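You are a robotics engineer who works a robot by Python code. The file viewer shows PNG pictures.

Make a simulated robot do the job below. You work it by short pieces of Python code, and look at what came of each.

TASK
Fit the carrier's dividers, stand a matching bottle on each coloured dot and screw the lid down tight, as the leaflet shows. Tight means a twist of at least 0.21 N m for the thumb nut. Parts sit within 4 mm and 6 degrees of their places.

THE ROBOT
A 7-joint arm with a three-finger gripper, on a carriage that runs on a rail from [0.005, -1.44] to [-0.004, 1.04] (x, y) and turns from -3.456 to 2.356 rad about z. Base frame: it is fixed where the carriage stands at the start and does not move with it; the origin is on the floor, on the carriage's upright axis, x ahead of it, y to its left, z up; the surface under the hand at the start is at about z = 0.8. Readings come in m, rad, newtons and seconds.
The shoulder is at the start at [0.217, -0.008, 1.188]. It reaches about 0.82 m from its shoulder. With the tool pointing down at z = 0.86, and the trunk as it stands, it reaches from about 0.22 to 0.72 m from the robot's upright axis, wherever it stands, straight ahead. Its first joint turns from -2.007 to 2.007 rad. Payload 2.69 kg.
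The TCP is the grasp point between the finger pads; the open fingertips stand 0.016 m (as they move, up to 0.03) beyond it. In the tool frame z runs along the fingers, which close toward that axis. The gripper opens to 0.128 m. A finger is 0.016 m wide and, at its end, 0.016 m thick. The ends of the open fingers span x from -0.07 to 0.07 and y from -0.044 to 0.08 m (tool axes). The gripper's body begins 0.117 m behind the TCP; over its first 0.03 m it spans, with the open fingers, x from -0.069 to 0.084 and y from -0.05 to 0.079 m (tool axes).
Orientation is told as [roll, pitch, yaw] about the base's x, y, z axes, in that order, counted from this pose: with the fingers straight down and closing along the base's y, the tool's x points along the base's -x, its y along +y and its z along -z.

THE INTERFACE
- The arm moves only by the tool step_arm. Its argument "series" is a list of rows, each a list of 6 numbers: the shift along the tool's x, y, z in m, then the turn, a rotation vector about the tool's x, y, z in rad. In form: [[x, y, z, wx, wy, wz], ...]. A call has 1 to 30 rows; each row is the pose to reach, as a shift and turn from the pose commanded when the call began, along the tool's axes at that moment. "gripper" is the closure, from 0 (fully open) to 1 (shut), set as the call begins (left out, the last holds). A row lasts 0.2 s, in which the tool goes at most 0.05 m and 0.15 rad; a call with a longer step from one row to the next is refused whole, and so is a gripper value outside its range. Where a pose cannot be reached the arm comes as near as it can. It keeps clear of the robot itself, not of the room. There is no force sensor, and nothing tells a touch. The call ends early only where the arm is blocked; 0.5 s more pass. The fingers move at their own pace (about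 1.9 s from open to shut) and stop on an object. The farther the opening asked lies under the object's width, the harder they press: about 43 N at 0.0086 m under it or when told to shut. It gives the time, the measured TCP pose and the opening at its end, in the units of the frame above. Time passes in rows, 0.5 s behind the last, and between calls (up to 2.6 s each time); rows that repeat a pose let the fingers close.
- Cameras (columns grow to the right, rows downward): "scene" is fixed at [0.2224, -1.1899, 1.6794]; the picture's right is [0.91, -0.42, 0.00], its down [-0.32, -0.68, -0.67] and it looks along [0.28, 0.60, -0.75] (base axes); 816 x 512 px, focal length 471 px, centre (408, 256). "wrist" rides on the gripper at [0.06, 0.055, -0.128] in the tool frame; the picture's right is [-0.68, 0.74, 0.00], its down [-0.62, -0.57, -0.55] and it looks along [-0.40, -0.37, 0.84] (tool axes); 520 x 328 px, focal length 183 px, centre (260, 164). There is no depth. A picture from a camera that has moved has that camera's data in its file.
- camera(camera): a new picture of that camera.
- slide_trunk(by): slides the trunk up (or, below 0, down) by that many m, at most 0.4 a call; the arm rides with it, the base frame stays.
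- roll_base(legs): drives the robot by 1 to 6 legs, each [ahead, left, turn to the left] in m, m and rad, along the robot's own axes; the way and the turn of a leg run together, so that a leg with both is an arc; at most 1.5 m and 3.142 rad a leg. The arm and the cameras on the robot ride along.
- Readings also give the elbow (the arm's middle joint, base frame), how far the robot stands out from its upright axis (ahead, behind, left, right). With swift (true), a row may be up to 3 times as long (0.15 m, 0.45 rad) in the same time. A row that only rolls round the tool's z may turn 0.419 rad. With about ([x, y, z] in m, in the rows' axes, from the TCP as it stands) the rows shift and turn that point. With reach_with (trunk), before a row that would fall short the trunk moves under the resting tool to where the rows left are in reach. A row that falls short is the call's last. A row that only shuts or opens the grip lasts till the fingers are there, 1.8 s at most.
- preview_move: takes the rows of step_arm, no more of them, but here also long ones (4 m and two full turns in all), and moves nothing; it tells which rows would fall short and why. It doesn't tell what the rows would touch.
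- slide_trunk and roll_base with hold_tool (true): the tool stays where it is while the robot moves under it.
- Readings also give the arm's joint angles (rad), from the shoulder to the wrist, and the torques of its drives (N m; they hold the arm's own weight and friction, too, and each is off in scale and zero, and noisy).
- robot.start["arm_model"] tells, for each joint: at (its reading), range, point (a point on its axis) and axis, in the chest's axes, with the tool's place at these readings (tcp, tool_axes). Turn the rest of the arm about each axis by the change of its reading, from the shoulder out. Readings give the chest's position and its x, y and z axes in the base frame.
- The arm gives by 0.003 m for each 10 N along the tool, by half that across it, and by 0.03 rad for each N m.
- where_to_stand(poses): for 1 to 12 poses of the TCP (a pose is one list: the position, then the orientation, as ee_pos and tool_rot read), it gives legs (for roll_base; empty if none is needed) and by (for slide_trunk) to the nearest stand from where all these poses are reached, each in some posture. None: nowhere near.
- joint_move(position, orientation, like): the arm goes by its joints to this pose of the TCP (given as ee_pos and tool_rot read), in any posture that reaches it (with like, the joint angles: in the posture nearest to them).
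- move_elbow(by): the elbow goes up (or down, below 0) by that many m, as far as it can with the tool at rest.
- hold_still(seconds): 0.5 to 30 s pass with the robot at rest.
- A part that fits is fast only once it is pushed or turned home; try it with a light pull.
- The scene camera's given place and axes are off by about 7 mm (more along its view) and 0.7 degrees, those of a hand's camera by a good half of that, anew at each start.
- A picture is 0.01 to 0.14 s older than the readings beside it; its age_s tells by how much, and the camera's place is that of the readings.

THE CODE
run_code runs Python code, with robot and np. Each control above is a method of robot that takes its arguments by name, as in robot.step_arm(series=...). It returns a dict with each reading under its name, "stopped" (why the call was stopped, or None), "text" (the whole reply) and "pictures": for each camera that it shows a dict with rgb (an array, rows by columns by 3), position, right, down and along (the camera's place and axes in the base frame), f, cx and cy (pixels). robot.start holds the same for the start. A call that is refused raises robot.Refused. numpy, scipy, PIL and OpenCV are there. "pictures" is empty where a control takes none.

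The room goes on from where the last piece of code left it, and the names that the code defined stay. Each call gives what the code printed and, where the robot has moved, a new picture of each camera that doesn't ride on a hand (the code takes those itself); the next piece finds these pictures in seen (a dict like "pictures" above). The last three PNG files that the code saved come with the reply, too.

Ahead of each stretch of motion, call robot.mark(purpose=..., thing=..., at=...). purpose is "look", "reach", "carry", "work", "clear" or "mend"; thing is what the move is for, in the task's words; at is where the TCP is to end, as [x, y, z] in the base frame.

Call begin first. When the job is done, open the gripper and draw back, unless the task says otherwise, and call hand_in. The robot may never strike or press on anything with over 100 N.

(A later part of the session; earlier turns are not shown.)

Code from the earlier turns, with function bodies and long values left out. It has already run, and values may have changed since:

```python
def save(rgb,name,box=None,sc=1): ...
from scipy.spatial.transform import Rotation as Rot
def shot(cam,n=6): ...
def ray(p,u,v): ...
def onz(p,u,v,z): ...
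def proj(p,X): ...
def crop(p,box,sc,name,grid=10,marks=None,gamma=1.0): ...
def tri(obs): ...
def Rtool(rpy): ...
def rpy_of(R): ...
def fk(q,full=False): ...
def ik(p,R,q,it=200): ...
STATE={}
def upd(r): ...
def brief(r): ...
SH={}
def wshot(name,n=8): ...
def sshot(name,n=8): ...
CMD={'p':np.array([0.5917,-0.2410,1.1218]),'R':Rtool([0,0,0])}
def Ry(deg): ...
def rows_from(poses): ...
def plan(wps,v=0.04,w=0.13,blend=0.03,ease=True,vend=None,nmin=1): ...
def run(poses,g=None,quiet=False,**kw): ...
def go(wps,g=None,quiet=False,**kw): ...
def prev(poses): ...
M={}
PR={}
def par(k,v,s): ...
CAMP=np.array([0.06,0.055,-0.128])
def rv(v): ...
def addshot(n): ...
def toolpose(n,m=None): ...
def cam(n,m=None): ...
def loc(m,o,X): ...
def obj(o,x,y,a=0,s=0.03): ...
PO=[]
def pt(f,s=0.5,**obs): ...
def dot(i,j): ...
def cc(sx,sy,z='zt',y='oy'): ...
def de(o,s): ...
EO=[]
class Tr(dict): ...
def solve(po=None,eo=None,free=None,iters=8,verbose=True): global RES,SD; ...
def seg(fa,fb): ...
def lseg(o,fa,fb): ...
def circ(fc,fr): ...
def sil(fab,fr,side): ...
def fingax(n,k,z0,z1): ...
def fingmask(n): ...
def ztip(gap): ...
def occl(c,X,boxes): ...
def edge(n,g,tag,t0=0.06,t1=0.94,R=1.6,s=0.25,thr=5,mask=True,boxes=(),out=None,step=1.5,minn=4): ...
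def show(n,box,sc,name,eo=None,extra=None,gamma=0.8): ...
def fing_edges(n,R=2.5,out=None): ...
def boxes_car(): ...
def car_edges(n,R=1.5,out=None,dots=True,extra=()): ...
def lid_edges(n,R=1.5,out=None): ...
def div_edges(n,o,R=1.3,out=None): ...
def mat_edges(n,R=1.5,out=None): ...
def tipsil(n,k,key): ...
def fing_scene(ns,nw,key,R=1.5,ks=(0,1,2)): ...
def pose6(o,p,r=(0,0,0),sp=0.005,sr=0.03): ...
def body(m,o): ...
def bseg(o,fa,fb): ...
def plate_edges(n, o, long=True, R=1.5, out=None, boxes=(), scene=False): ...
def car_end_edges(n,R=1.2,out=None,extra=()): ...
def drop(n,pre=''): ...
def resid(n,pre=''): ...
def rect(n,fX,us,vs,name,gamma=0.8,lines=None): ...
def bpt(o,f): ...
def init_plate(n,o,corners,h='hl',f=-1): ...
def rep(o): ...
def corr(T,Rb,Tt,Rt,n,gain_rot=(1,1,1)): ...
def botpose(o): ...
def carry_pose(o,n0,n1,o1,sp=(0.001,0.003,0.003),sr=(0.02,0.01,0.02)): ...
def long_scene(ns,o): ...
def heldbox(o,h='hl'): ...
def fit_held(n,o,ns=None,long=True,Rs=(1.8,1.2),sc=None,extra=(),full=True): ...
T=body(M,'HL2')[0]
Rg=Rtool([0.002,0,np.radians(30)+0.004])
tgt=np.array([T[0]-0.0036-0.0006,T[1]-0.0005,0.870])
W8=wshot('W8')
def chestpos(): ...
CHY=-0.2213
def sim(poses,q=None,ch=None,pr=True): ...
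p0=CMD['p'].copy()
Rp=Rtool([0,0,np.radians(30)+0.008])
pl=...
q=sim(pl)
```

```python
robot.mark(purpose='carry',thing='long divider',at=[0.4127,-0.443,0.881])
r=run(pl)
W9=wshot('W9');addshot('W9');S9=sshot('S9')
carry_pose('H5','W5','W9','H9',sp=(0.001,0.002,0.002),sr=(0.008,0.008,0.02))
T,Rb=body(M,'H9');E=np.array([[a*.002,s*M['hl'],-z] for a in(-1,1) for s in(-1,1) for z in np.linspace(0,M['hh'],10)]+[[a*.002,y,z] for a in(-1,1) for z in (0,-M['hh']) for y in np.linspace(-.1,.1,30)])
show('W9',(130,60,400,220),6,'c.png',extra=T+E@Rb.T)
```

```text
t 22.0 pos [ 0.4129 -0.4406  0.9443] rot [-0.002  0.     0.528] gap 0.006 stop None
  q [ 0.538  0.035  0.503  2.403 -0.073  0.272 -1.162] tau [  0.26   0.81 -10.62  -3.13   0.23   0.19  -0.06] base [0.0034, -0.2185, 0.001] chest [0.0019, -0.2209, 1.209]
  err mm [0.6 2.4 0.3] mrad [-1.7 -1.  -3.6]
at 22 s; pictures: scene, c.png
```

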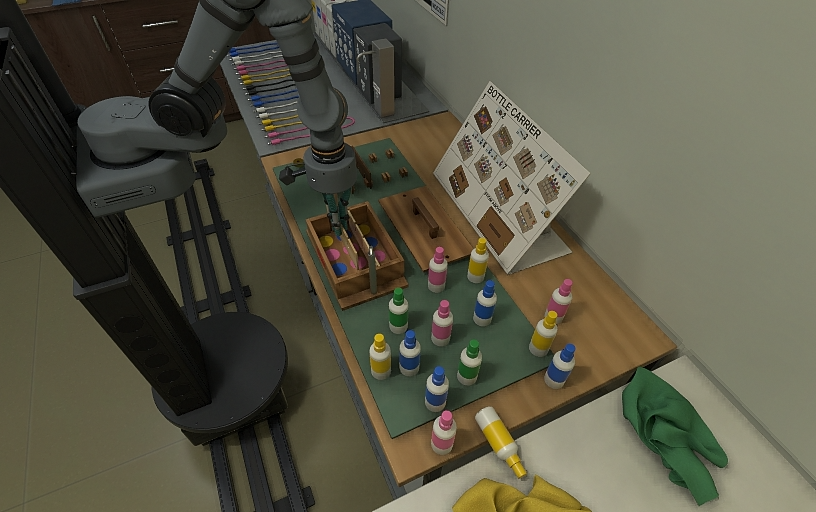

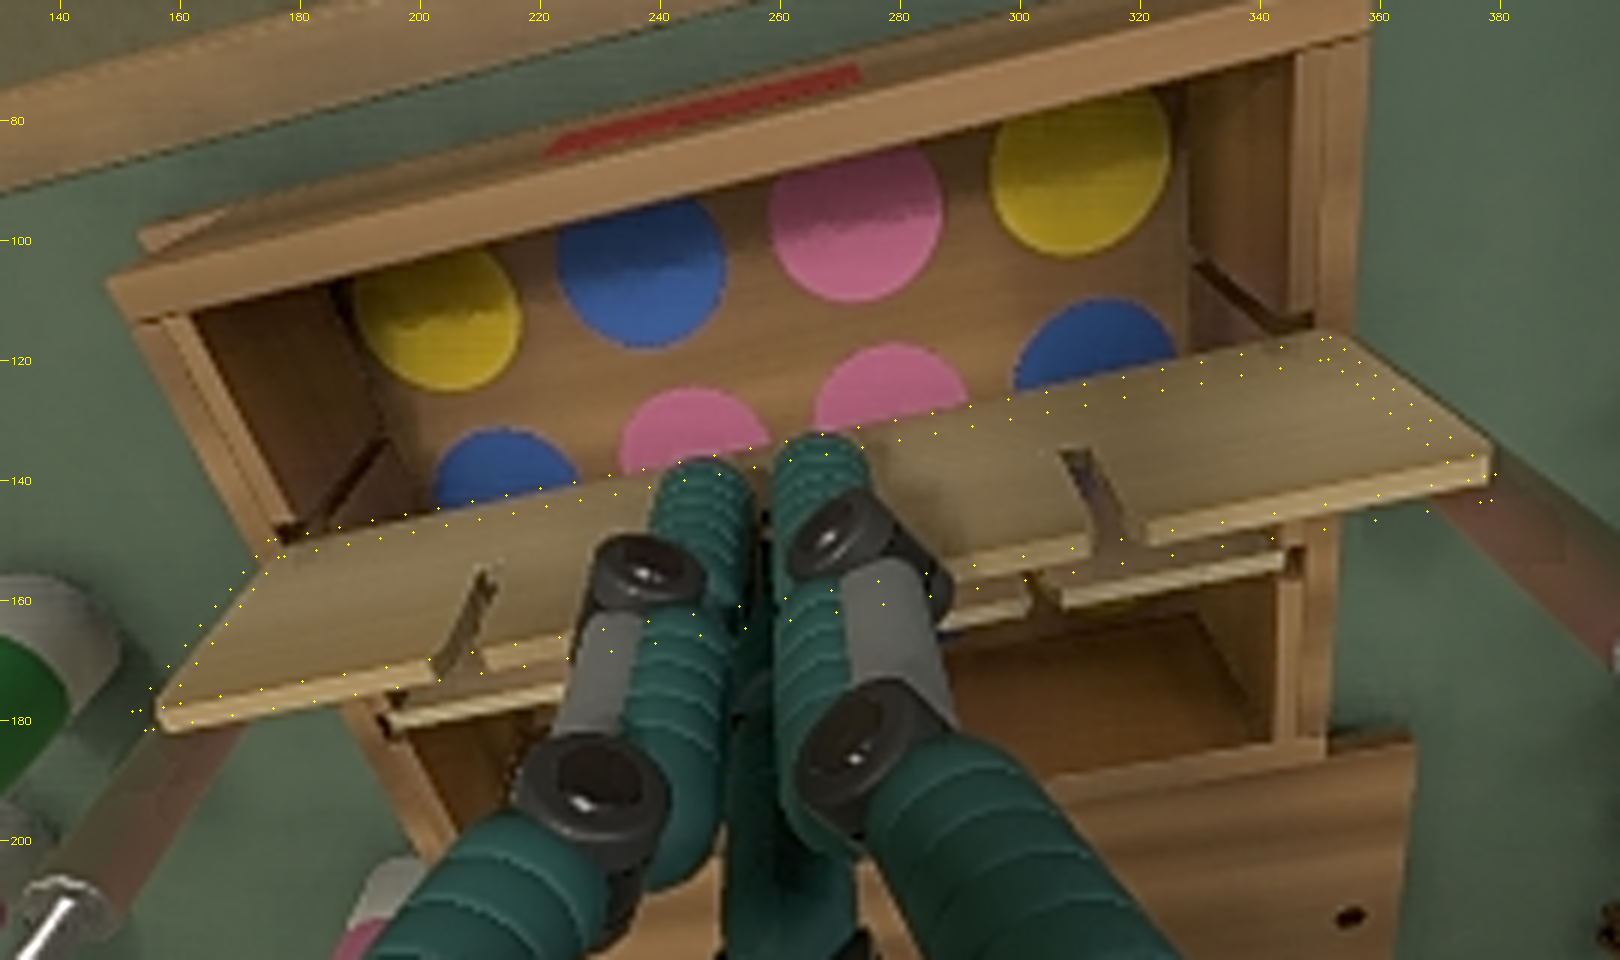

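```python
def addshot(n):
    p=SH[n]
    if p['kind']=='w':
        d=(p['position']-p['R']@CAMP)-p['ee'];d2=CMD['p']-p['ee']
        if np.abs(d2).max()>0.003:d2=0*d2
        for i in range(3): par(f'{n}.p{i}',0.25*d[i]+0.35*d2[i],0.0008);par(f'{n}.r{i}',0,0.001)
addshot('W9')
LB=[('C',[0.022,-.103,.82],[0.028,.103,.879])]
for R_ in (3,1.5):
    drop('W9');car_edges('W9',R_,extra=heldbox('H9')+LB);car_end_edges('W9',min(R_,2),extra=heldbox('H9')+LB);solve([],[e for e in EO if e[0]=='W9'],free=lambda k:k.startswith('W9.'),verbose=False)
print(toolpose('W9')[0])
carry_pose('H5','W5','W9','H9',sp=(0.001,0.002,0.002),sr=(0.008,0.008,0.02))
init_plate('W9','H9',[((-1,-1,0),(155.6,177.8)),((-1,1,0),(378,135.7)),((1,-1,0),(157.5,181.8)),((1,1,0),(378,139.8)),((-1,-1,1),(175.5,150.5)),((-1,1,1),(352,114.5))]);rep('H9')
fit_held('W9','H9','S9',sc=long_scene,extra=LB,Rs=(1.4,1.2));resid('W9','H9');resid('S9')
print(botpose('H9')[0],loc(M,'C',[-0.025,0,M['zt']]),M['Ca'],toolpose('W9')[0])
```

```text
[ 0.4128 -0.4419  0.944 ]
init res [[-0.4, 0.4], [0.6, 0.0], [-0.1, -0.3], [-0.1, 0.4], [1.4, -0.2], [-0.8, -0.4]]
H9 [ 0.4166 -0.4423  0.9388] [0.0058 0.0096 0.0076] sd [0.2 0.5 0.3 5.8 5.4 3.7]
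H9 [ 0.416  -0.4424  0.9408] [ 0.0077 -0.0007  0.0116] sd [0.3 0.5 0.6 4.5 3.4 2.7]
H9top-1    n= 24 med=+0.05 first=+0.04 last=+0.03 sd=0.08 at [176. 175.]
H9top1     n= 23 med=-0.03 first=-0.06 last=+0.02 sd=0.09 at [177. 178.]
H9top-1    n=  6 med=+0.07 first=+0.02 last=+0.06 sd=0.09 at [301. 151.]
H9top1     n=  6 med=-0.05 first=-0.01 last=-0.03 sd=0.09 at [301. 155.]
H9top-1    n= 31 med=+0.00 first=+0.00 last=-0.10 sd=0.09 at [352. 141.]
H9top1     n= 30 med=+0.01 first=+0.05 last=-0.00 sd=0.09 at [353. 145.]
H9bot      n= 39 med=+0.02 first=+0.04 last=+0.15 sd=0.18 at [210. 144.]
H9bot      n= 50 med=-0.05 first=+0.02 last=+0.01 sd=0.24 at [308. 124.]
H9end-1    n= 20 med=+0.02 first=-0.04 last=-0.10 sd=0.13 at [167. 163.]
H9end1     n= 20 med=-0.04 first=-0.26 last=+0.35 sd=0.22 at [364. 123.]
H9s1       n= 14 med=+0.12 first=+0.18 last=+0.12 sd=0.08 at [352. 243.]
H9s2       n= 13 med=+0.19 first=+0.05 last=+0.22 sd=0.15 at [359. 263.]
H9s3       n= 15 med=+0.02 first=-0.67 last=+0.37 sd=0.58 at [327. 204.]
H9s4       n= 12 med=+0.09 first=+0.10 last=+0.15 sd=0.08 at [346. 249.]
[ 0.416  -0.442   0.8864] [ 0.4168 -0.4434  0.879 ] 0.003796431054000188 [ 0.4128 -0.442   0.944 ]
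at 22 s; pictures: none, as the robot has not moved
```

```python
Tb,Rb=botpose('H9');tg=loc(M,'C',[-0.025,0,M['zt']+0.003])
pn,Rn=corr(Tb,Rb,tg,rv([0,0,M['Ca']]),'W9',(0.5,0.4,0.9));print(pn-CMD['p'],rpy_of(Rn))
depth=tg[2]-M['zf']
first=[(pn+[0,0,-d],Rn) for d in (0,0.002,0.007,0.014)]
rest=[(pn+[0,0,-d],Rn) for d in (0.024,0.037,0.049,0.057,depth+0.001,depth+0.0035)]
prev(first+rest)
r=run(first)
if r['ee_pos'][2]-CMD['p'][2]<0.003:
    r=run(rest)
W10=wshot('W10');addshot('W10')
carry_pose('H9','W9','W10','H10',sp=(0.0007,0.001,0.001),sr=(0.006,0.006,0.01))
fit_held('W10','H10',extra=LB);print(botpose('H10')[0],M['zf'])
crop(W10,(100,20,420,260),5,'c.png',20,gamma=0.8)
```

```text
[ 0.0008 -0.0012 -0.0044] [-0.0032  0.0022  0.5246]
every row is in reach
t 23.2 pos [ 0.4119 -0.4438  0.9267] rot [0.    0.004 0.527] gap 0.006 stop None
  q [ 0.534  0.042  0.576  2.395 -0.065  0.199 -1.14 ] tau [  1.06   0.08 -11.96  -2.97   0.23  -0.14  -0.15] base [0.0034, -0.2185, 0.001] chest [0.0018, -0.2209, 1.209]
  err mm [-1.2  0.4  1.1] mrad [1.9 3.2 2.4]
t 25.1 pos [ 0.4135 -0.4425  0.8817] rot [-0.002  0.     0.528] gap 0.006 stop None
  q [ 0.511  0.082  0.754  2.372 -0.042  0.017 -1.086] tau [ 0.99 -0.36 -9.2  -2.62  0.28 -0.74 -0.14] base [0.0034, -0.2184, 0.001] chest [0.0004, -0.2206, 1.2082]
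  err mm [0.4 1.7 5.9] mrad [ 2.1 -1.3  3.4]
H10 [ 0.4167 -0.4431  0.8778] [ 0.0065 -0.0033  0.0084] sd [0.5 1.  0.8 5.5 4.1 3.5]
[ 0.4168 -0.4428  0.8234] 0.821770059820832
at 25 s; pictures: scene, c.png
```

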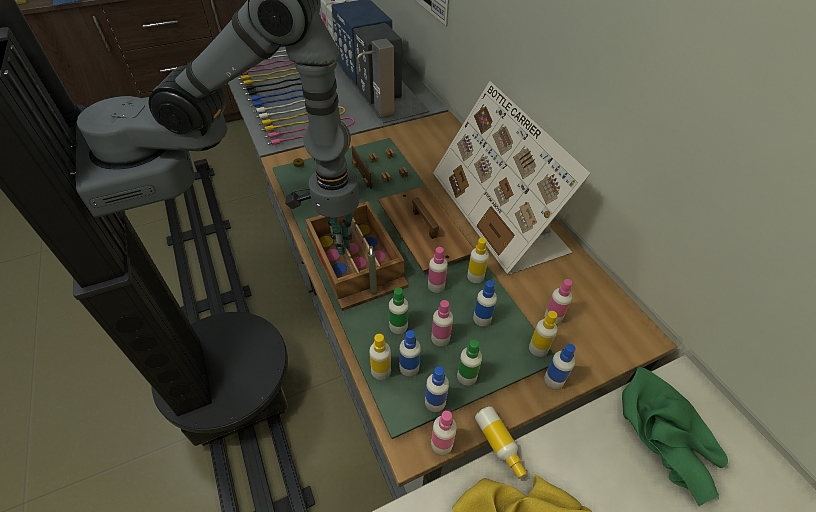

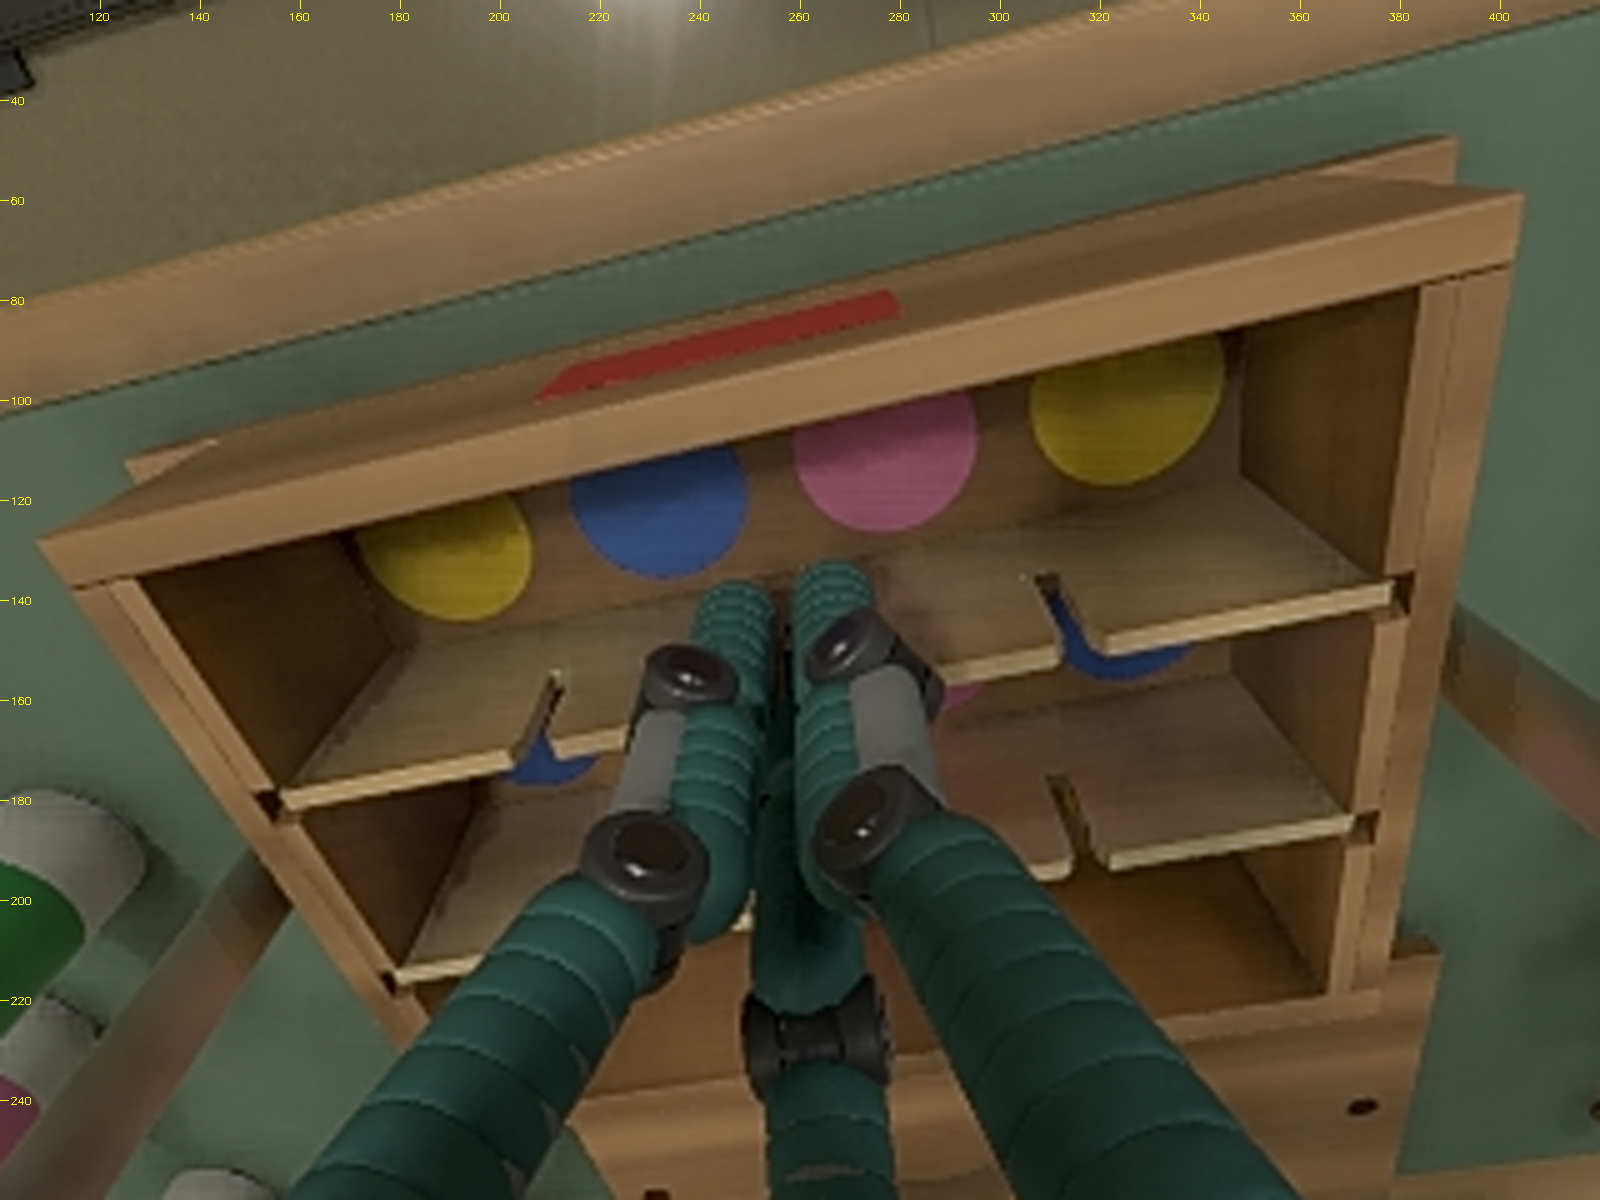

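```python
print([(o,round(M[o+'x'],4),round(M[o+'y'],4),round(M[o+'a'],4)) for o in ('S1','S2','S3')],M['zds'])
def post_clear(poses,half=0.0,rad=0.05):
    """least distance of the held plate (and of a hand of radius rad) from the posts"""
    best=[9,9]
    pp=[(CMD['p'],CMD['R'])]+list(poses)
    for (a,Ra),(b,Rb_) in zip(pp[:-1],pp[1:]):
        for s in np.linspace(0,1,6):
            p=a+(b-a)*s;R=Ra+(Rb_-Ra)*s;d=R@[np.cos(np.radians(120)),np.sin(np.radians(120)),0]
            for sg in (-1,1):
                c=loc(M,'C',[0,sg*M['py'],0])[:2]-p[:2]
                if p[2]-0.03<0.975: best[1]=min(best[1],np.linalg.norm(c)-0.007-rad)
                if p[2]-0.065<0.975: best[0]=min(best[0],np.linalg.norm(c-d[:2]*np.clip(c@d[:2],-half,half))-0.007-0.006)
    return np.round(best,4)
Rg=Rtool([0.002,0,np.radians(30)+0.002])
tgt=np.array([M['S3x']-0.0032-0.0003,M['S3y']-0.0002,0.870])
robot.mark(purpose='clear',thing='long divider',at=[0.4125,-0.443,0.94])
p0=CMD['p'].copy()
r=run([(p0+[0,0,0.004],CMD['R']),(p0+[0,0,0.005],CMD['R'])],g=0.68,quiet=True)
robot.mark(purpose='reach',thing='short divider',at=list(tgt))
pl=plan([([p0[0],p0[1],0.95],CMD['R']),([0.53,-0.38,0.96],Rg),([tgt[0],tgt[1],0.95],Rg),(tgt,Rg)],blend=0.03)
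print(post_clear(pl,rad=0.05))
r=run(pl)
W11=wshot('W11');addshot('W11')
crop(W11,(100,0,420,240),5,'c.png',20,gamma=0.8)
```

```text
[('S1', np.float64(0.4658), np.float64(-0.1418), np.float64(0.0105)), ('S2', np.float64(0.5207), np.float64(-0.1429), np.float64(0.0053)), ('S3', np.float64(0.5763), np.float64(-0.1424), np.float64(0.003))] 0.8641658615286822
[0.0816 0.0376]
t 29.5 pos [ 0.5743 -0.1413  0.869 ] rot [0.003 0.001 0.524] gap 0.0408 stop None
  q [-0.066 -0.126  0.915  1.871 -0.103  0.415 -0.44 ] tau [  1.49   0.22 -15.82  -3.29   0.39   0.02  -0.09] base [0.0034, -0.2185, 0.001] chest [0.0001, -0.2211, 1.2078]
  err mm [ 1.5  1.3 -1. ] mrad [ 0.4  1.4 -1.6]
at 29 s; pictures: scene, c.png
```

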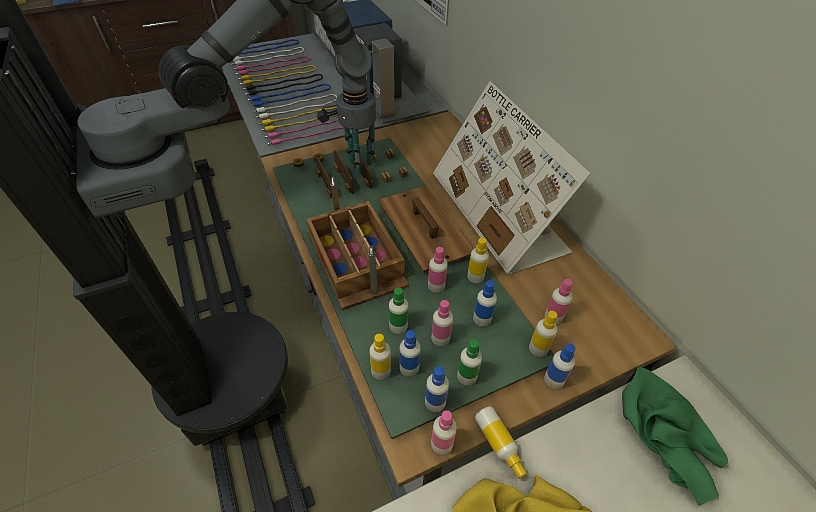

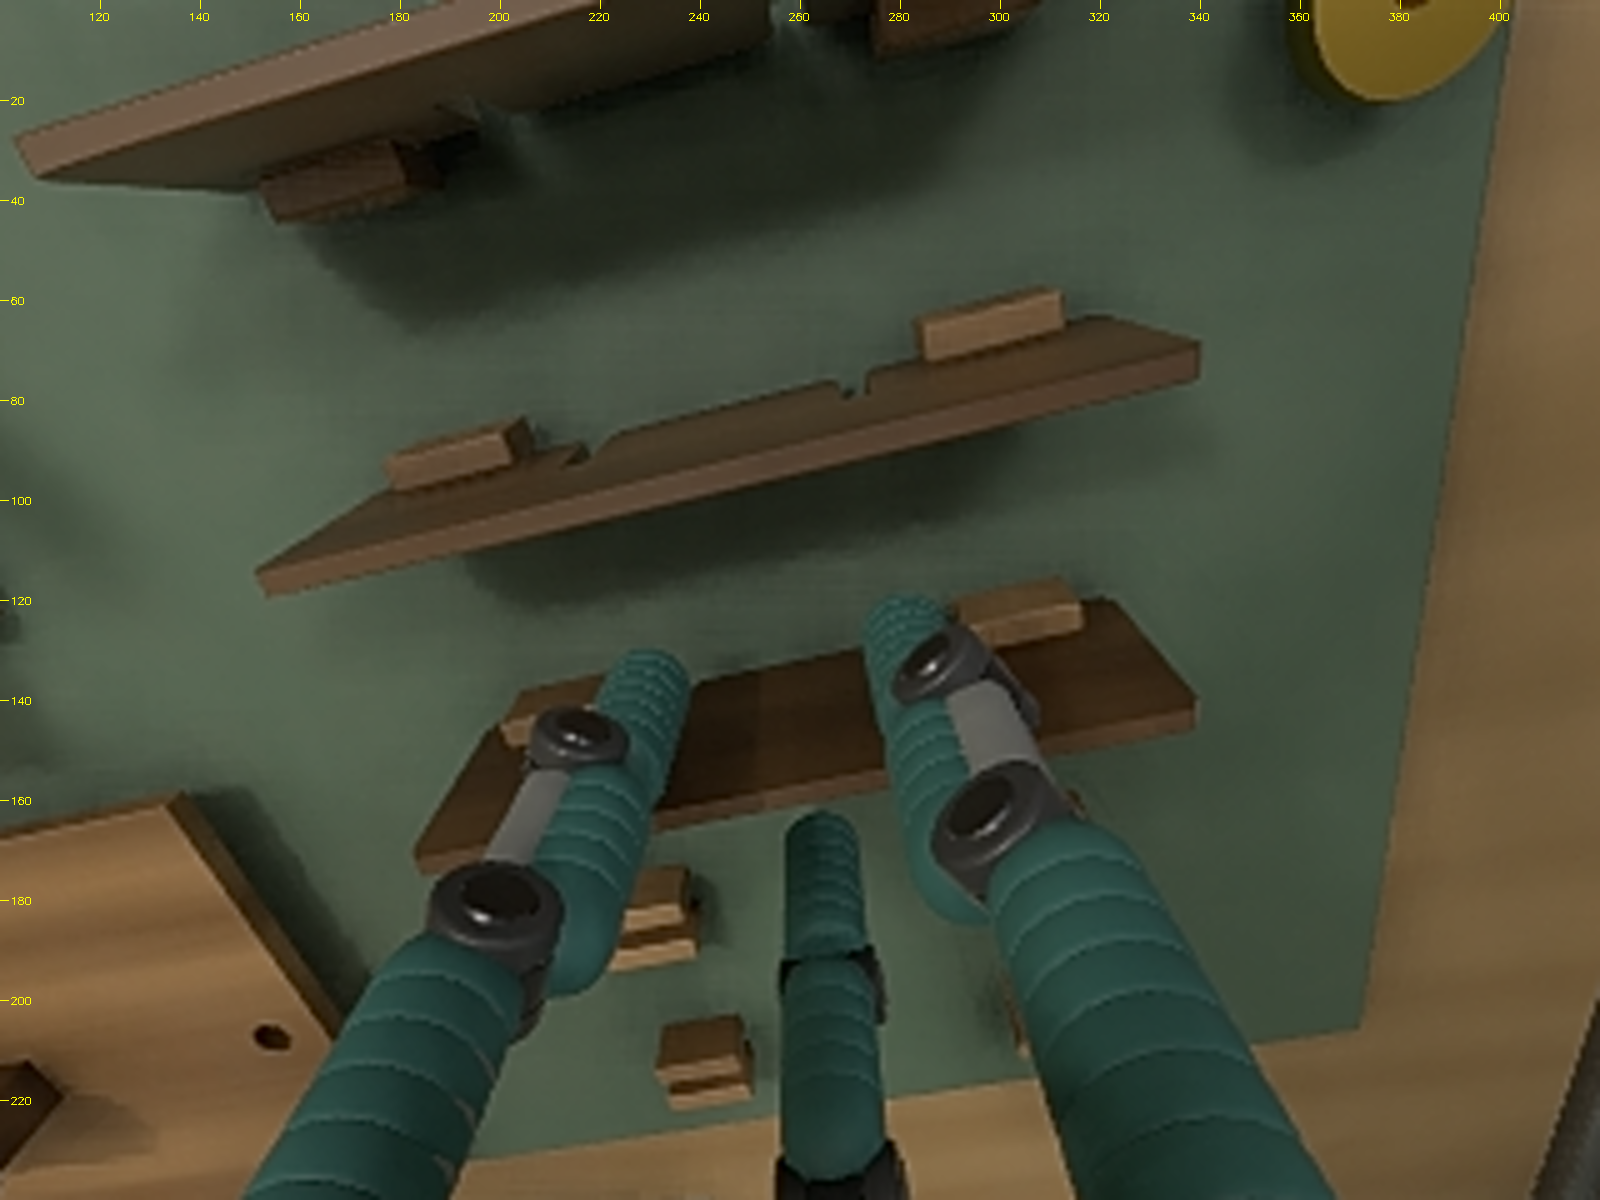

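```python
for o in ('S1','S2','S3'): pose6('H'+o,[M[o+'x'],M[o+'y'],0.8625],(0,0,0.003),sp=(0.001,0.001,0.001),sr=(0.0005,0.008,0.01))
def holders(o): return [(o,[sx*0.003 if sx>0 else -0.011,y-0.013,.8],[0.011 if sx>0 else -0.003,y+0.013,.823]) for sx in(-1,1) for y in (-0.045,0.045)]
for R_ in (2,1.3):
    drop('W11');drop('W3','S3');drop('W3','HS3')
    mat_edges('W11',R_);lid_edges('W11',R_)
    for o in ('S1','S2','S3'): plate_edges('W11','H'+o,False,R=R_,boxes=holders(o))
    plate_edges('W3','HS3',False,R=R_,boxes=holders('S3'))
    solve(verbose=False)
for o in ('S1','S2','S3'): rep('H'+o)
print(toolpose('W11')[0],M['hs'],M['hh']);show('W11',(100,0,420,240),5,'c.png')
```

```text
HS1 [ 0.4656 -0.1422  0.8627] [ 0.     -0.0041  0.0134] sd [0.4 0.7 0.9 0.5 3.1 3. ]
HS2 [ 0.5211 -0.1425  0.8643] [-0.      0.0036  0.0024] sd [0.3 0.4 0.7 0.5 2.4 1.6]
HS3 [ 0.576  -0.1423  0.8644] [-0.      0.0024  0.0031] sd [0.3 0.3 0.6 0.5 2.3 1.3]
[ 0.5743 -0.1416  0.8692] 0.07147900435892114 0.05463191548415504
at 29 s; pictures: c.png
```

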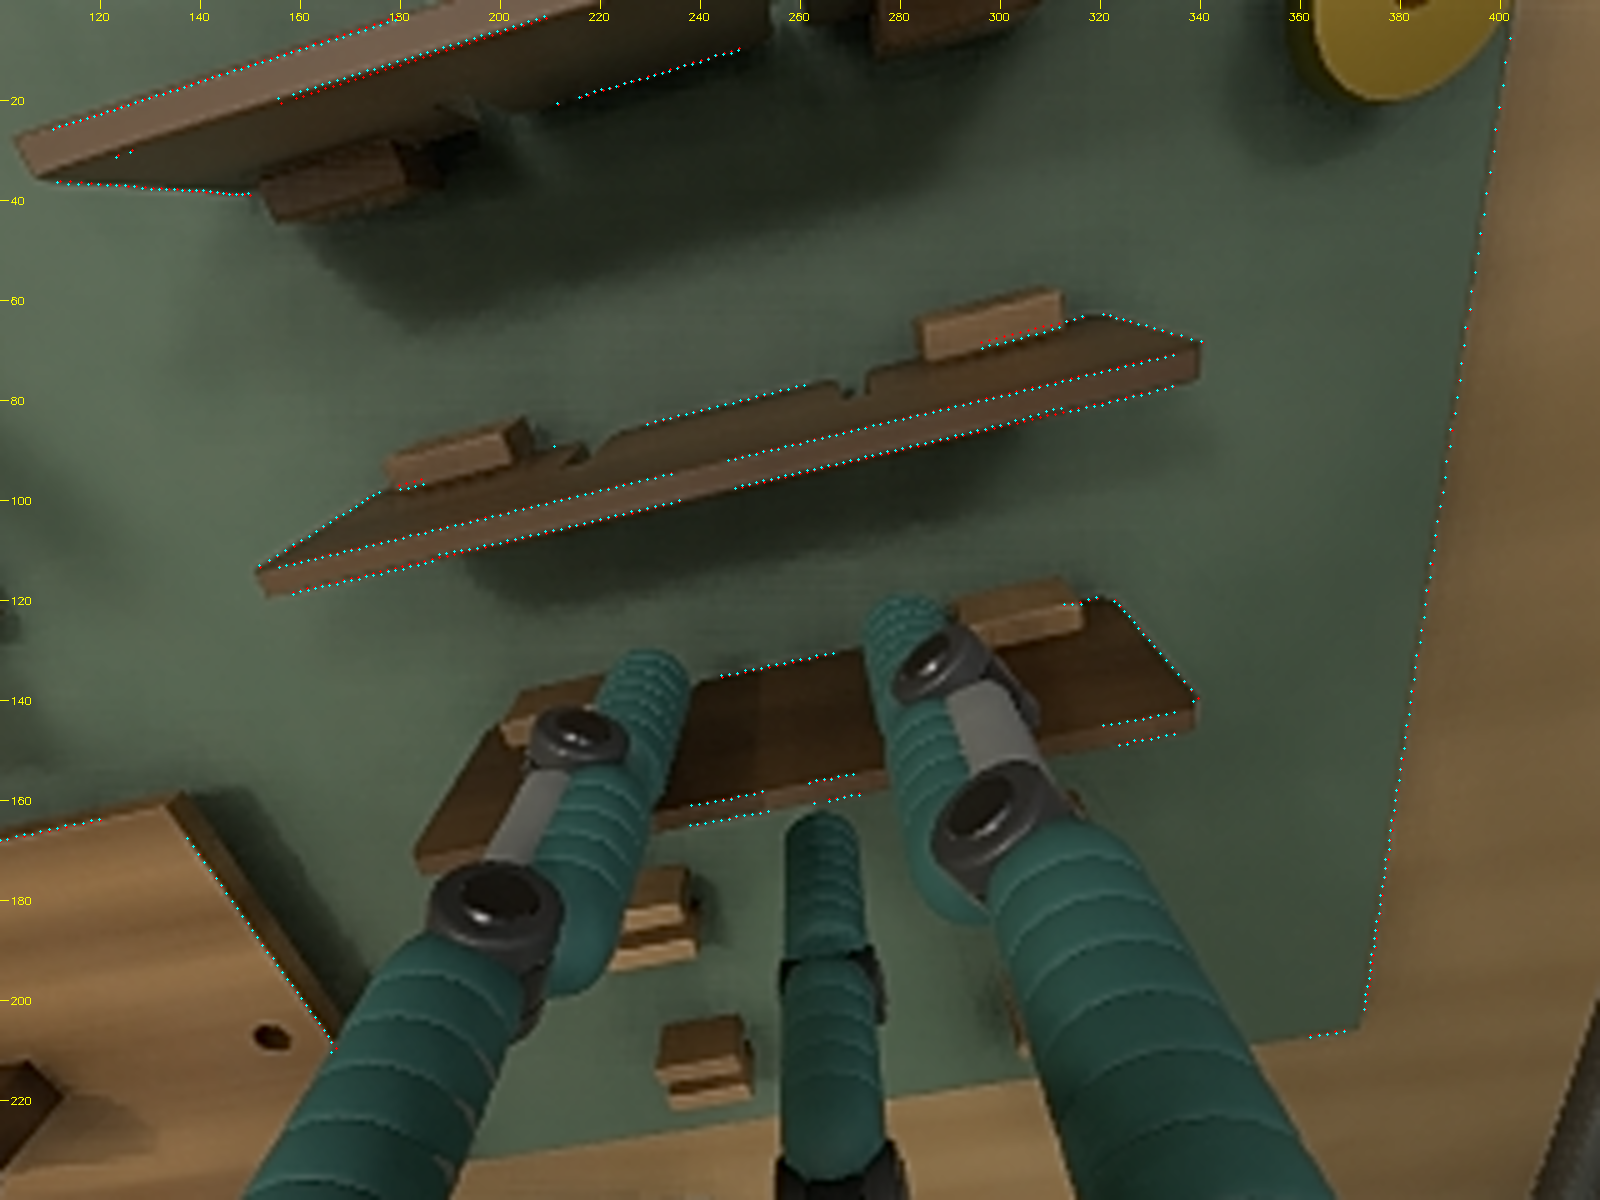

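```python
r=run([(CMD['p']+[-0.001,-0.0006,0],CMD['R'])]*4,g=1.0)
def short_carry(j):
    tg=loc(M,'C',[0,j*0.05+0.003,0.945]);Rp=Rtool([0,0,np.radians(-60)+M['Ca']])
    p0=CMD['p'].copy();R0=CMD['R']
    robot.mark(purpose='carry',thing='short divider',at=[tg[0],tg[1],0.882])
    return p0,R0,tg,Rp
p0,R0,tg,Rp=short_carry(-1)
pl=plan([(p0+[0,0,0.085],R0),([0.55,-0.37,0.962],Ry(-35)),(tg+[0.01,0.01,0.014],Rp),(tg,Rp)],blend=0.025)
print(post_clear(pl,0.072,0.045));q=sim(pl,pr=False);print(q)
assert post_clear(pl,0.072,0.045).min()>0.012
r=run(pl)
W12=wshot('W12');addshot('W12');S12=sshot('S12')
crop(W12,(100,0,420,240),5,'c.png',20,gamma=0.8)
crop(S12,(295,150,420,315),7,'b.png',10,gamma=0.75)
```

```text
t 30.4 pos [ 0.572  -0.1421  0.8693] rot [0.003 0.001 0.524] gap 0.0086 stop None
  q [-0.065 -0.127  0.911  1.88  -0.101  0.407 -0.438] tau [  1.09   0.34 -15.64  -3.71   0.32   0.09  -0.1 ] base [0.0034, -0.2185, 0.001] chest [-0.0, -0.2211, 1.2078]
  err mm [ 0.2  1.1 -0.7] mrad [ 0.4  1.4 -1.6]
[0.0583 0.0236]
[ 0.3507  0.393   0.6034  2.1244 -0.1213  0.4789  0.1776]
t 34.4 pos [ 0.4409 -0.4918  0.9445] rot [-0.004 -0.004 -1.048] gap 0.0083 stop None
  q [ 0.346  0.398  0.602  2.129 -0.129  0.469  0.192] tau [  0.38   0.07 -13.54  -4.11   0.2    0.13   0.01] base [0.0034, -0.2185, 0.001] chest [-0.0001, -0.2211, 1.2078]
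  err mm [-1.2 -1.4 -0.5] mrad [-5.5  1.5 -5. ]
at 34 s; pictures: scene, c.png, b.png
```

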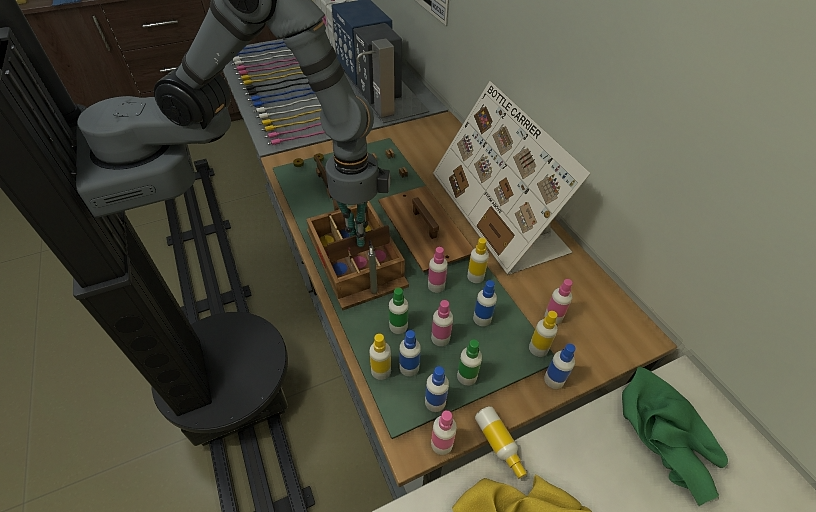

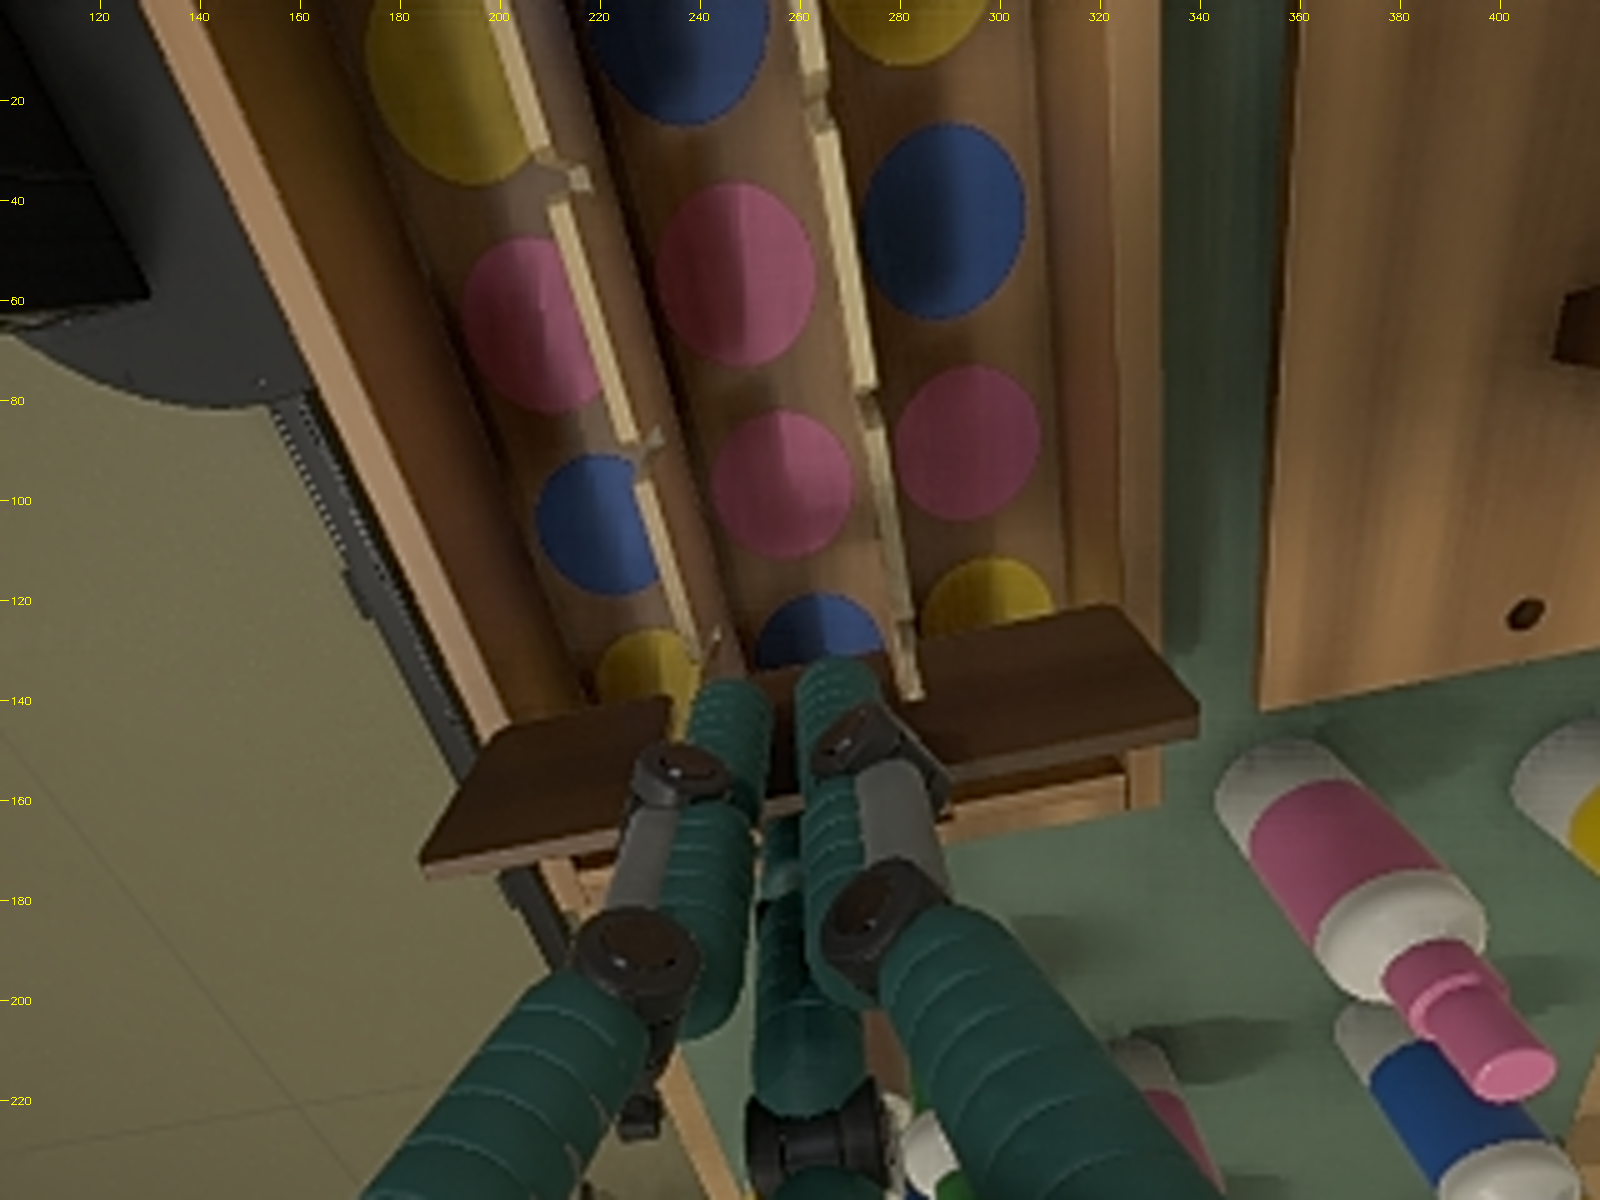

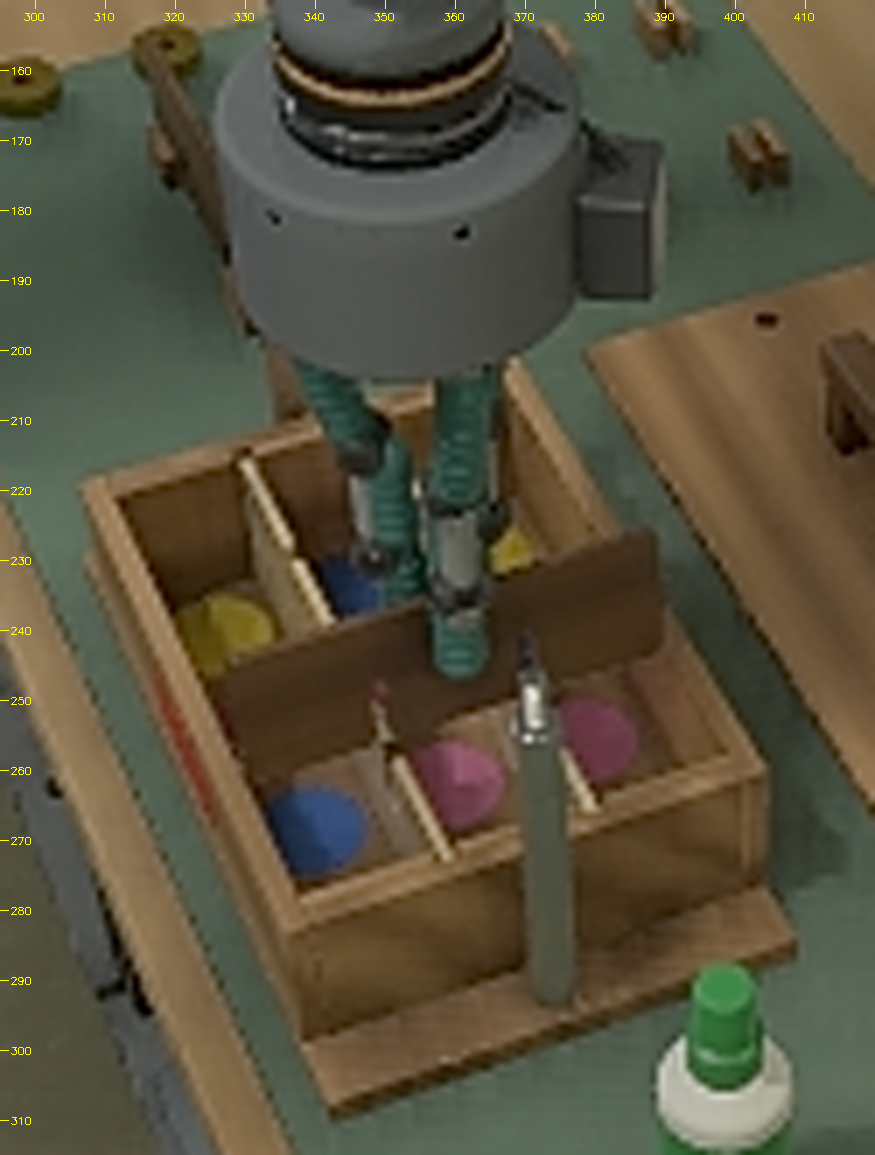

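```python
CAL=dict(M);CALSD=dict(SD);EO_OLD=list(EO);PO_OLD=list(PO)
print({k:round(M[k],4) for k in M if '.' not in k})
EO.clear();PO.clear()
def freeC(k): return k in('Cx','Cy','Ca')
def newepoch():
    EO.clear();PO.clear()
    for k,s in (('Cx',0.002),('Cy',0.002),('Ca',0.01)): PR[k]=(M[k],s)
def car_scene(ns,R=1.2,extra=()):
    m=M;L=lambda a,b:lseg('C',a,b)
    kw=dict(R=R,s=0.3,boxes=list(extra))
    edge(ns,L(lambda m:[-m['ox'],-m['oy'],m['zt']],lambda m:[-m['ox'],m['oy'],m['zt']]),'c1',**kw)
    edge(ns,L(lambda m:[-m['ix'],-m['iy'],m['zt']],lambda m:[-m['ix'],m['iy'],m['zt']]),'c2',**kw)
    edge(ns,L(lambda m:[-m['ox'],-m['by'],m['zf']],lambda m:[m['ox'],-m['by'],m['zf']]),'c3',**kw)
    edge(ns,L(lambda m:[m['ox'],-m['oy'],m['zt']],lambda m:[m['ox'],-.06,m['zt']]),'c4',**kw)
    edge(ns,L(lambda m:[m['ox'],-m['oy'],m['zt']],lambda m:[m['ox'],-m['oy'],m['zf']]),'c5',**kw)
    edge(ns,L(lambda m:[-m['ox'],-m['oy'],m['zt']],lambda m:[-.02,-m['oy'],m['zt']]),'c6',**kw)
    edge(ns,L(lambda m:[-m['ox'],m['oy'],m['zt']],lambda m:[-.03,m['oy'],m['zt']]),'c7',**kw)
    edge(ns,L(lambda m:[-m['ox'],-m['oy'],m['zf']],lambda m:[-.01,-m['oy'],m['zf']]),'c8',**kw)
    edge(ns,L(lambda m:[.012,-m['oy'],m['zf']],lambda m:[m['ox'],-m['oy'],m['zf']]),'c9',**kw)
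def scene_C(ns):
    keep={k:M[k] for k in('Cx','Cy','Ca')};kp={k:PR[k] for k in keep}
    for k in keep: PR[k]=(M[k],0.01)
    old=list(EO)
    for R_ in (1.5,1.0):
        EO.clear();car_scene(ns,R_);solve([],None,free=freeC,verbose=False)
    out=np.array([M[k] for k in keep]);M.update(keep);PR.update(kp);EO[:]=old
    return out
for n in ('S0','S2','S6','S9','S12'): print(n,scene_C(n))
```

```text
{'wm0': np.float64(-0.0004), 'wr0': np.float64(-0.0045), 'sm0': np.float64(0.0061), 'sr0': np.float64(-0.0019), 'wm1': np.float64(0.002), 'wr1': np.float64(0.0042), 'sm1': np.float64(-0.0002), 'sr1': np.float64(-0.0121), 'wm2': np.float64(-0.005), 'wr2': np.float64(0.0006), 'sm2': np.float64(-0.0047), 'sr2': np.float64(0.0058), 'wf': np.float64(-0.0004), 'sf': np.float64(0.0), 'Cx': np.float64(0.4419), 'Cy': np.float64(-0.4434), 'Ca': np.float64(0.0041), 'Dx': np.float64(0.6418), 'Dy': np.float64(-0.4226), 'Da': np.float64(0.0026), 'L1x': np.float64(0.6317), 'L1y': np.float64(-0.1427), 'L1a': np.float64(0.0032), 'L2x': np.float64(0.6861), 'L2y': np.float64(-0.1424), 'L2a': np.float64(0.0076), 'S1x': np.float64(0.4658), 'S1y': np.float64(-0.1418), 'S1a': np.float64(0.0091), 'S2x': np.float64(0.5207), 'S2y': np.float64(-0.1426), 'S2a': np.float64(0.005), 'S3x': np.float64(0.5764), 'S3y': np.float64(-0.1425), 'S3a': np.float64(0.0021), 'Matx': np.float64(0.7255), 'Maty': np.float64(-0.0014), 'Mata': np.float64(0.005), 'N1x': np.float64(0.42), 'N1y': np.float64(-0.0263), 'N1a': np.float64(0.0), 'N2x': np.float64(0.4825), 'N2y': np.float64(-0.0269), 'N2a': np.float64(0.0), 'ox': np.float64(0.0816), 'oy': np.float64(0.11), 'zt': np.float64(0.878), 'pd': np.float64(0.05), 'zf': np.float64(0.8206), 'by': np.float64(0.1354), 'py': np.float64(0.1226), 'zs': np.float64(0.9504), 'zst':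 np.float64(0.9701), 'hl': np.float64(0.1013), 'hs': np.float64(0.0715), 'th': np.float64(0.0041), 'zd': np.float64(0.863), 'zds': np.float64(0.8623), 'lhx': np.float64(0.0717), 'lhy': np.float64(0.1381), 'lz': np.float64(0.8282), 'zm': np.float64(0.8066), 'nz': np.float64(0.8237), 'rd': np.float64(0.0193), 'mw': np.float64(0.3808), 'ml': np.float64(0.8791), 'fr': np.float64(0.0077), 'fo': np.float64(0.0082), 'ix': np.float64(0.0732), 'iy': np.float64(0.0982), 'wt': 0.004, 'zlb': 0.81, 'rho': np.float64(0.0021), 'tipO': np.float64(0.0163), 'tip43': np.float64(0.0303), 'hh': np.float64(0.0546), 'sw': 0.005, 'Hbx': np.float64(0.4167), 'Hby': np.float64(-0.4431), 'Hba': 0.0085}
S0 [ 0.4419 -0.4433  0.0034]
S2 [ 0.4419 -0.4433  0.0033]
S6 [ 0.4419 -0.4432  0.0035]
S9 [ 0.442  -0.4433  0.0034]
S12 [ 0.4438 -0.4429 -0.0008]
at 34 s; pictures: none, as the robot has not moved
```

```python
M['Cx'],M['Cy'],M['Ca']=scene_C('S12');newepoch()
par('zdt',0.877,0.001)
for s,k in ((-1,'A'),(1,'B')): par('lo'+k,0,0.001);par('lx'+k,s*0.025,0.0004)
par('sc',0.004,0.001)
def longboxes(): return [('C',[s*0.025-.0025,-.103,.82],[s*.025+.0025,.103,M['zdt']]) for s in(-1,1)]
SHORTS=[]
def shortboxes(): return [('C',[-.072,j*.05-.0025,.82],[.072,j*.05+.0025,M['zdt']]) for j in SHORTS]
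def long_in_edges(n,R=1.2,extra=()):
    for k in 'AB':
        for a,b in ((-.098,-.055),(-.045,-.005),(.005,.045),(.055,.098)):
            for s in (-1,1):
                edge(n,lseg('C',lambda m,k=k,s=s,a=a:[m['lx'+k]+s*m['th']/2,a,m['zdt']],lambda m,k=k,s=s,b=b:[m['lx'+k]+s*m['th']/2,b,m['zdt']]),f'ld{k}',R=R,boxes=list(extra),s=0.35)
        for j in (-1,0,1):
            if j in SHORTS: continue
            for s in (-1,1):
                edge(n,lseg('C',lambda m,k=k,s=s,j=j:[m['lx'+k]-.0015,m['lo'+k]+j*.05+s*m['sc'],m['zdt']],lambda m,k=k,s=s,j=j:[m['lx'+k]+.0015,m['lo'+k]+j*.05+s*m['sc'],m['zdt']]),f'sl{k}{j}{s}',R=1.8,boxes=list(extra),s=0.5,step=0.7,thr=10)
def inhand_short(n,o,dz=-0.0045):
    t,R=toolpose(n);Dr=R@Ry(30).T
    pose6(o,t+Dr@[0.003,0,dz],Rot.from_matrix(Dr).as_rotvec(),(0.0015,0.0005,0.0015),(0.006,0.008,0.012))
def short_scene(ns,o):
    g=lambda fa,fb:bseg(o,fa,fb);kw=dict(R=1.0,s=0.35,step=1)
    edge(ns,g(lambda m:[-m['th']/2,.03,0],lambda m:[-m['th']/2,m['hs'],0]),o+'s1',**kw)
    edge(ns,g(lambda m:[-m['th']/2,-.03,0],lambda m:[-m['th']/2,-m['hs'],0]),o+'s2',**kw)
    edge(ns,g(lambda m:[m['th']/2,-.032,-m['hh']],lambda m:[m['th']/2,-.066,-m['hh']]),o+'s3',**kw)
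    edge(ns,g(lambda m:[m['th']/2,-.018,-m['hh']],lambda m:[m['th']/2,.018,-m['hh']]),o+'s4',**kw)
    edge(ns,g(lambda m:[m['th']/2,.04,-m['hh']],lambda m:[m['th']/2,.066,-m['hh']]),o+'s5',**kw)
    edge(ns,g(lambda m:[m['th']/2,m['hs'],0],lambda m:[m['th']/2,m['hs'],-m['hh']]),o+'s6',**kw)
def fit_short(n,ns,o,Rs=(2.5,1.5,1.2),scene=True):
    newepoch()
    fr=lambda k:k.startswith(o+'.') or k.startswith(n+'.') or freeC(k) or k in('loA','loB','lxA','lxB','sc','zdt')
    for i,R_ in enumerate(Rs):
        EO.clear();hb=heldbox(o,'hs');ex=hb+longboxes()+shortboxes()
        car_edges(n,R_,extra=ex);car_end_edges(n,min(R_,1.5),extra=ex);car_scene(ns,1.0,extra=hb)
        if i>0:
            long_in_edges(n,extra=hb);plate_edges(n,o,False,R=R_,boxes=boxes_car()+longboxes())
            if scene: short_scene(ns,o)
        solve([],None,free=fr,verbose=False)
        if i==0: inhand_short(n,o)
    rep(o);print('C',[round(float(M[k]),4) for k in('Cx','Cy','Ca','loA','loB','lxA','lxB','sc','zdt')],'tool',toolpose(n)[0])
    Tb,Rb=botpose(o);c,s=np.cos(M['Ca']),np.sin(M['Ca']);d=Tb-[M['Cx'],M['Cy'],0]
    print('bottom in carrier frame',np.array([c*d[0]+s*d[1],-s*d[0]+c*d[1],d[2]]),'rel rot',Rot.from_matrix(Rb@rv([0,0,M['Ca']-np.pi/2]).T).as_rotvec())
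inhand_short('W12','H12');fit_short('W12','S12','H12',Rs=(2.5,2,1.5,1.2));resid('W12','H12');resid('W12','sl');resid('S12','H12')
show('W12',(150,0,360,200),7,'a.png')
rect('W12',lambda U,V:loc(M,'C',np.stack([V,U,0*U+M['zdt']],-1)),np.arange(-.07,.09,.00012),np.arange(.04,-.04,-.00012),'b.png');
```

```text
H12 [ 0.4415 -0.4943  0.9398] [-0.      0.0046 -1.5726] sd [0.3 0.2 0.2 3.  3.3 2.1]
C [0.4438, -0.4432, -0.0035, -0.0007, -0.0009, -0.0249, 0.0248, 0.0043, 0.8765] tool [ 0.4418 -0.491   0.9444]
bottom in carrier frame [-0.0022 -0.0509  0.8852] rel rot [0.0029 0.0029 0.0017]
H12top-1   n= 15 med=-0.08 first=-0.08 last=-0.11 sd=0.07 at [198. 170.]
H12top1    n= 13 med=-0.02 first=-0.04 last=+0.06 sd=0.40 at [199. 175.]
H12top-1   n= 26 med=-0.14 first=-0.14 last=+0.03 sd=0.10 at [317. 148.]
H12top1    n= 24 med=+0.05 first=+0.15 last=-0.00 sd=0.11 at [317. 152.]
H12bot     n= 14 med=+0.01 first=-0.00 last=+0.15 sd=0.36 at [213. 143.]
H12bot     n=  6 med=+0.36 first=+0.45 last=+0.15 sd=0.23 at [256. 134.]
H12bot     n= 16 med=+0.02 first=-0.15 last=+0.05 sd=0.11 at [309. 123.]
H12end-1   n= 18 med=+0.31 first=+0.40 last=-0.13 sd=0.23 at [192. 157.]
H12end1    n= 17 med=-0.14 first=-0.08 last=+0.02 sd=0.14 at [331. 130.]
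slA-11     n=  5 med=-0.56 first=-0.58 last=+0.25 sd=0.61 at [239. 133.]
slA0-1     n=  5 med=-0.02 first=-0.05 last=+0.02 sd=0.04 at [228.  97.]
slA01      n=  5 med=+0.13 first=+0.17 last=+0.12 sd=0.04 at [226.  88.]
slA1-1     n=  5 med=-0.15 first=-0.11 last=-0.17 sd=0.05 at [212.  41.]
slA11      n=  5 med=+0.08 first=-0.04 last=+0.12 sd=0.12 at [208.  29.]
slB-11     n=  5 med=+0.03 first=+0.06 last=+0.00 sd=0.04 at [281. 124.]
slB0-1     n=  5 med=+0.14 first=+0.14 last=+0.13 sd=0.02 at [275.  86.]
slB01      n=  5 med=-0.21 first=-0.05 last=-0.46 sd=0.28 at [273.  77.]
slB1-1     n=  5 med=-0.02 first=-0.06 last=+0.02 sd=0.06 at [265.  27.]
slB11      n=  5 med=-0.02 first=-0.03 last=+0.02 sd=0.05 at [263.  14.]
H12s1      n= 15 med=-0.12 first=-0.58 last=-0.17 sd=0.33 at [380. 228.]
H12s2      n= 13 med=-0.01 first=-0.52 last=+0.17 sd=0.36 at [336. 241.]
H12s3      n= 12 med=+0.27 first=+0.23 last=+0.47 sd=0.10 at [340. 259.]
H12s4      n= 10 med=-0.18 first=-0.31 last=-0.16 sd=0.09 at [363. 252.]
H12s5      n=  9 med=+0.07 first=+0.07 last=-0.05 sd=0.08 at [382. 245.]
H12s6      n= 14 med=+0.12 first=-0.29 last=+0.17 sd=0.29 at [390. 235.]
at 34 s; pictures: a.png, b.png
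```

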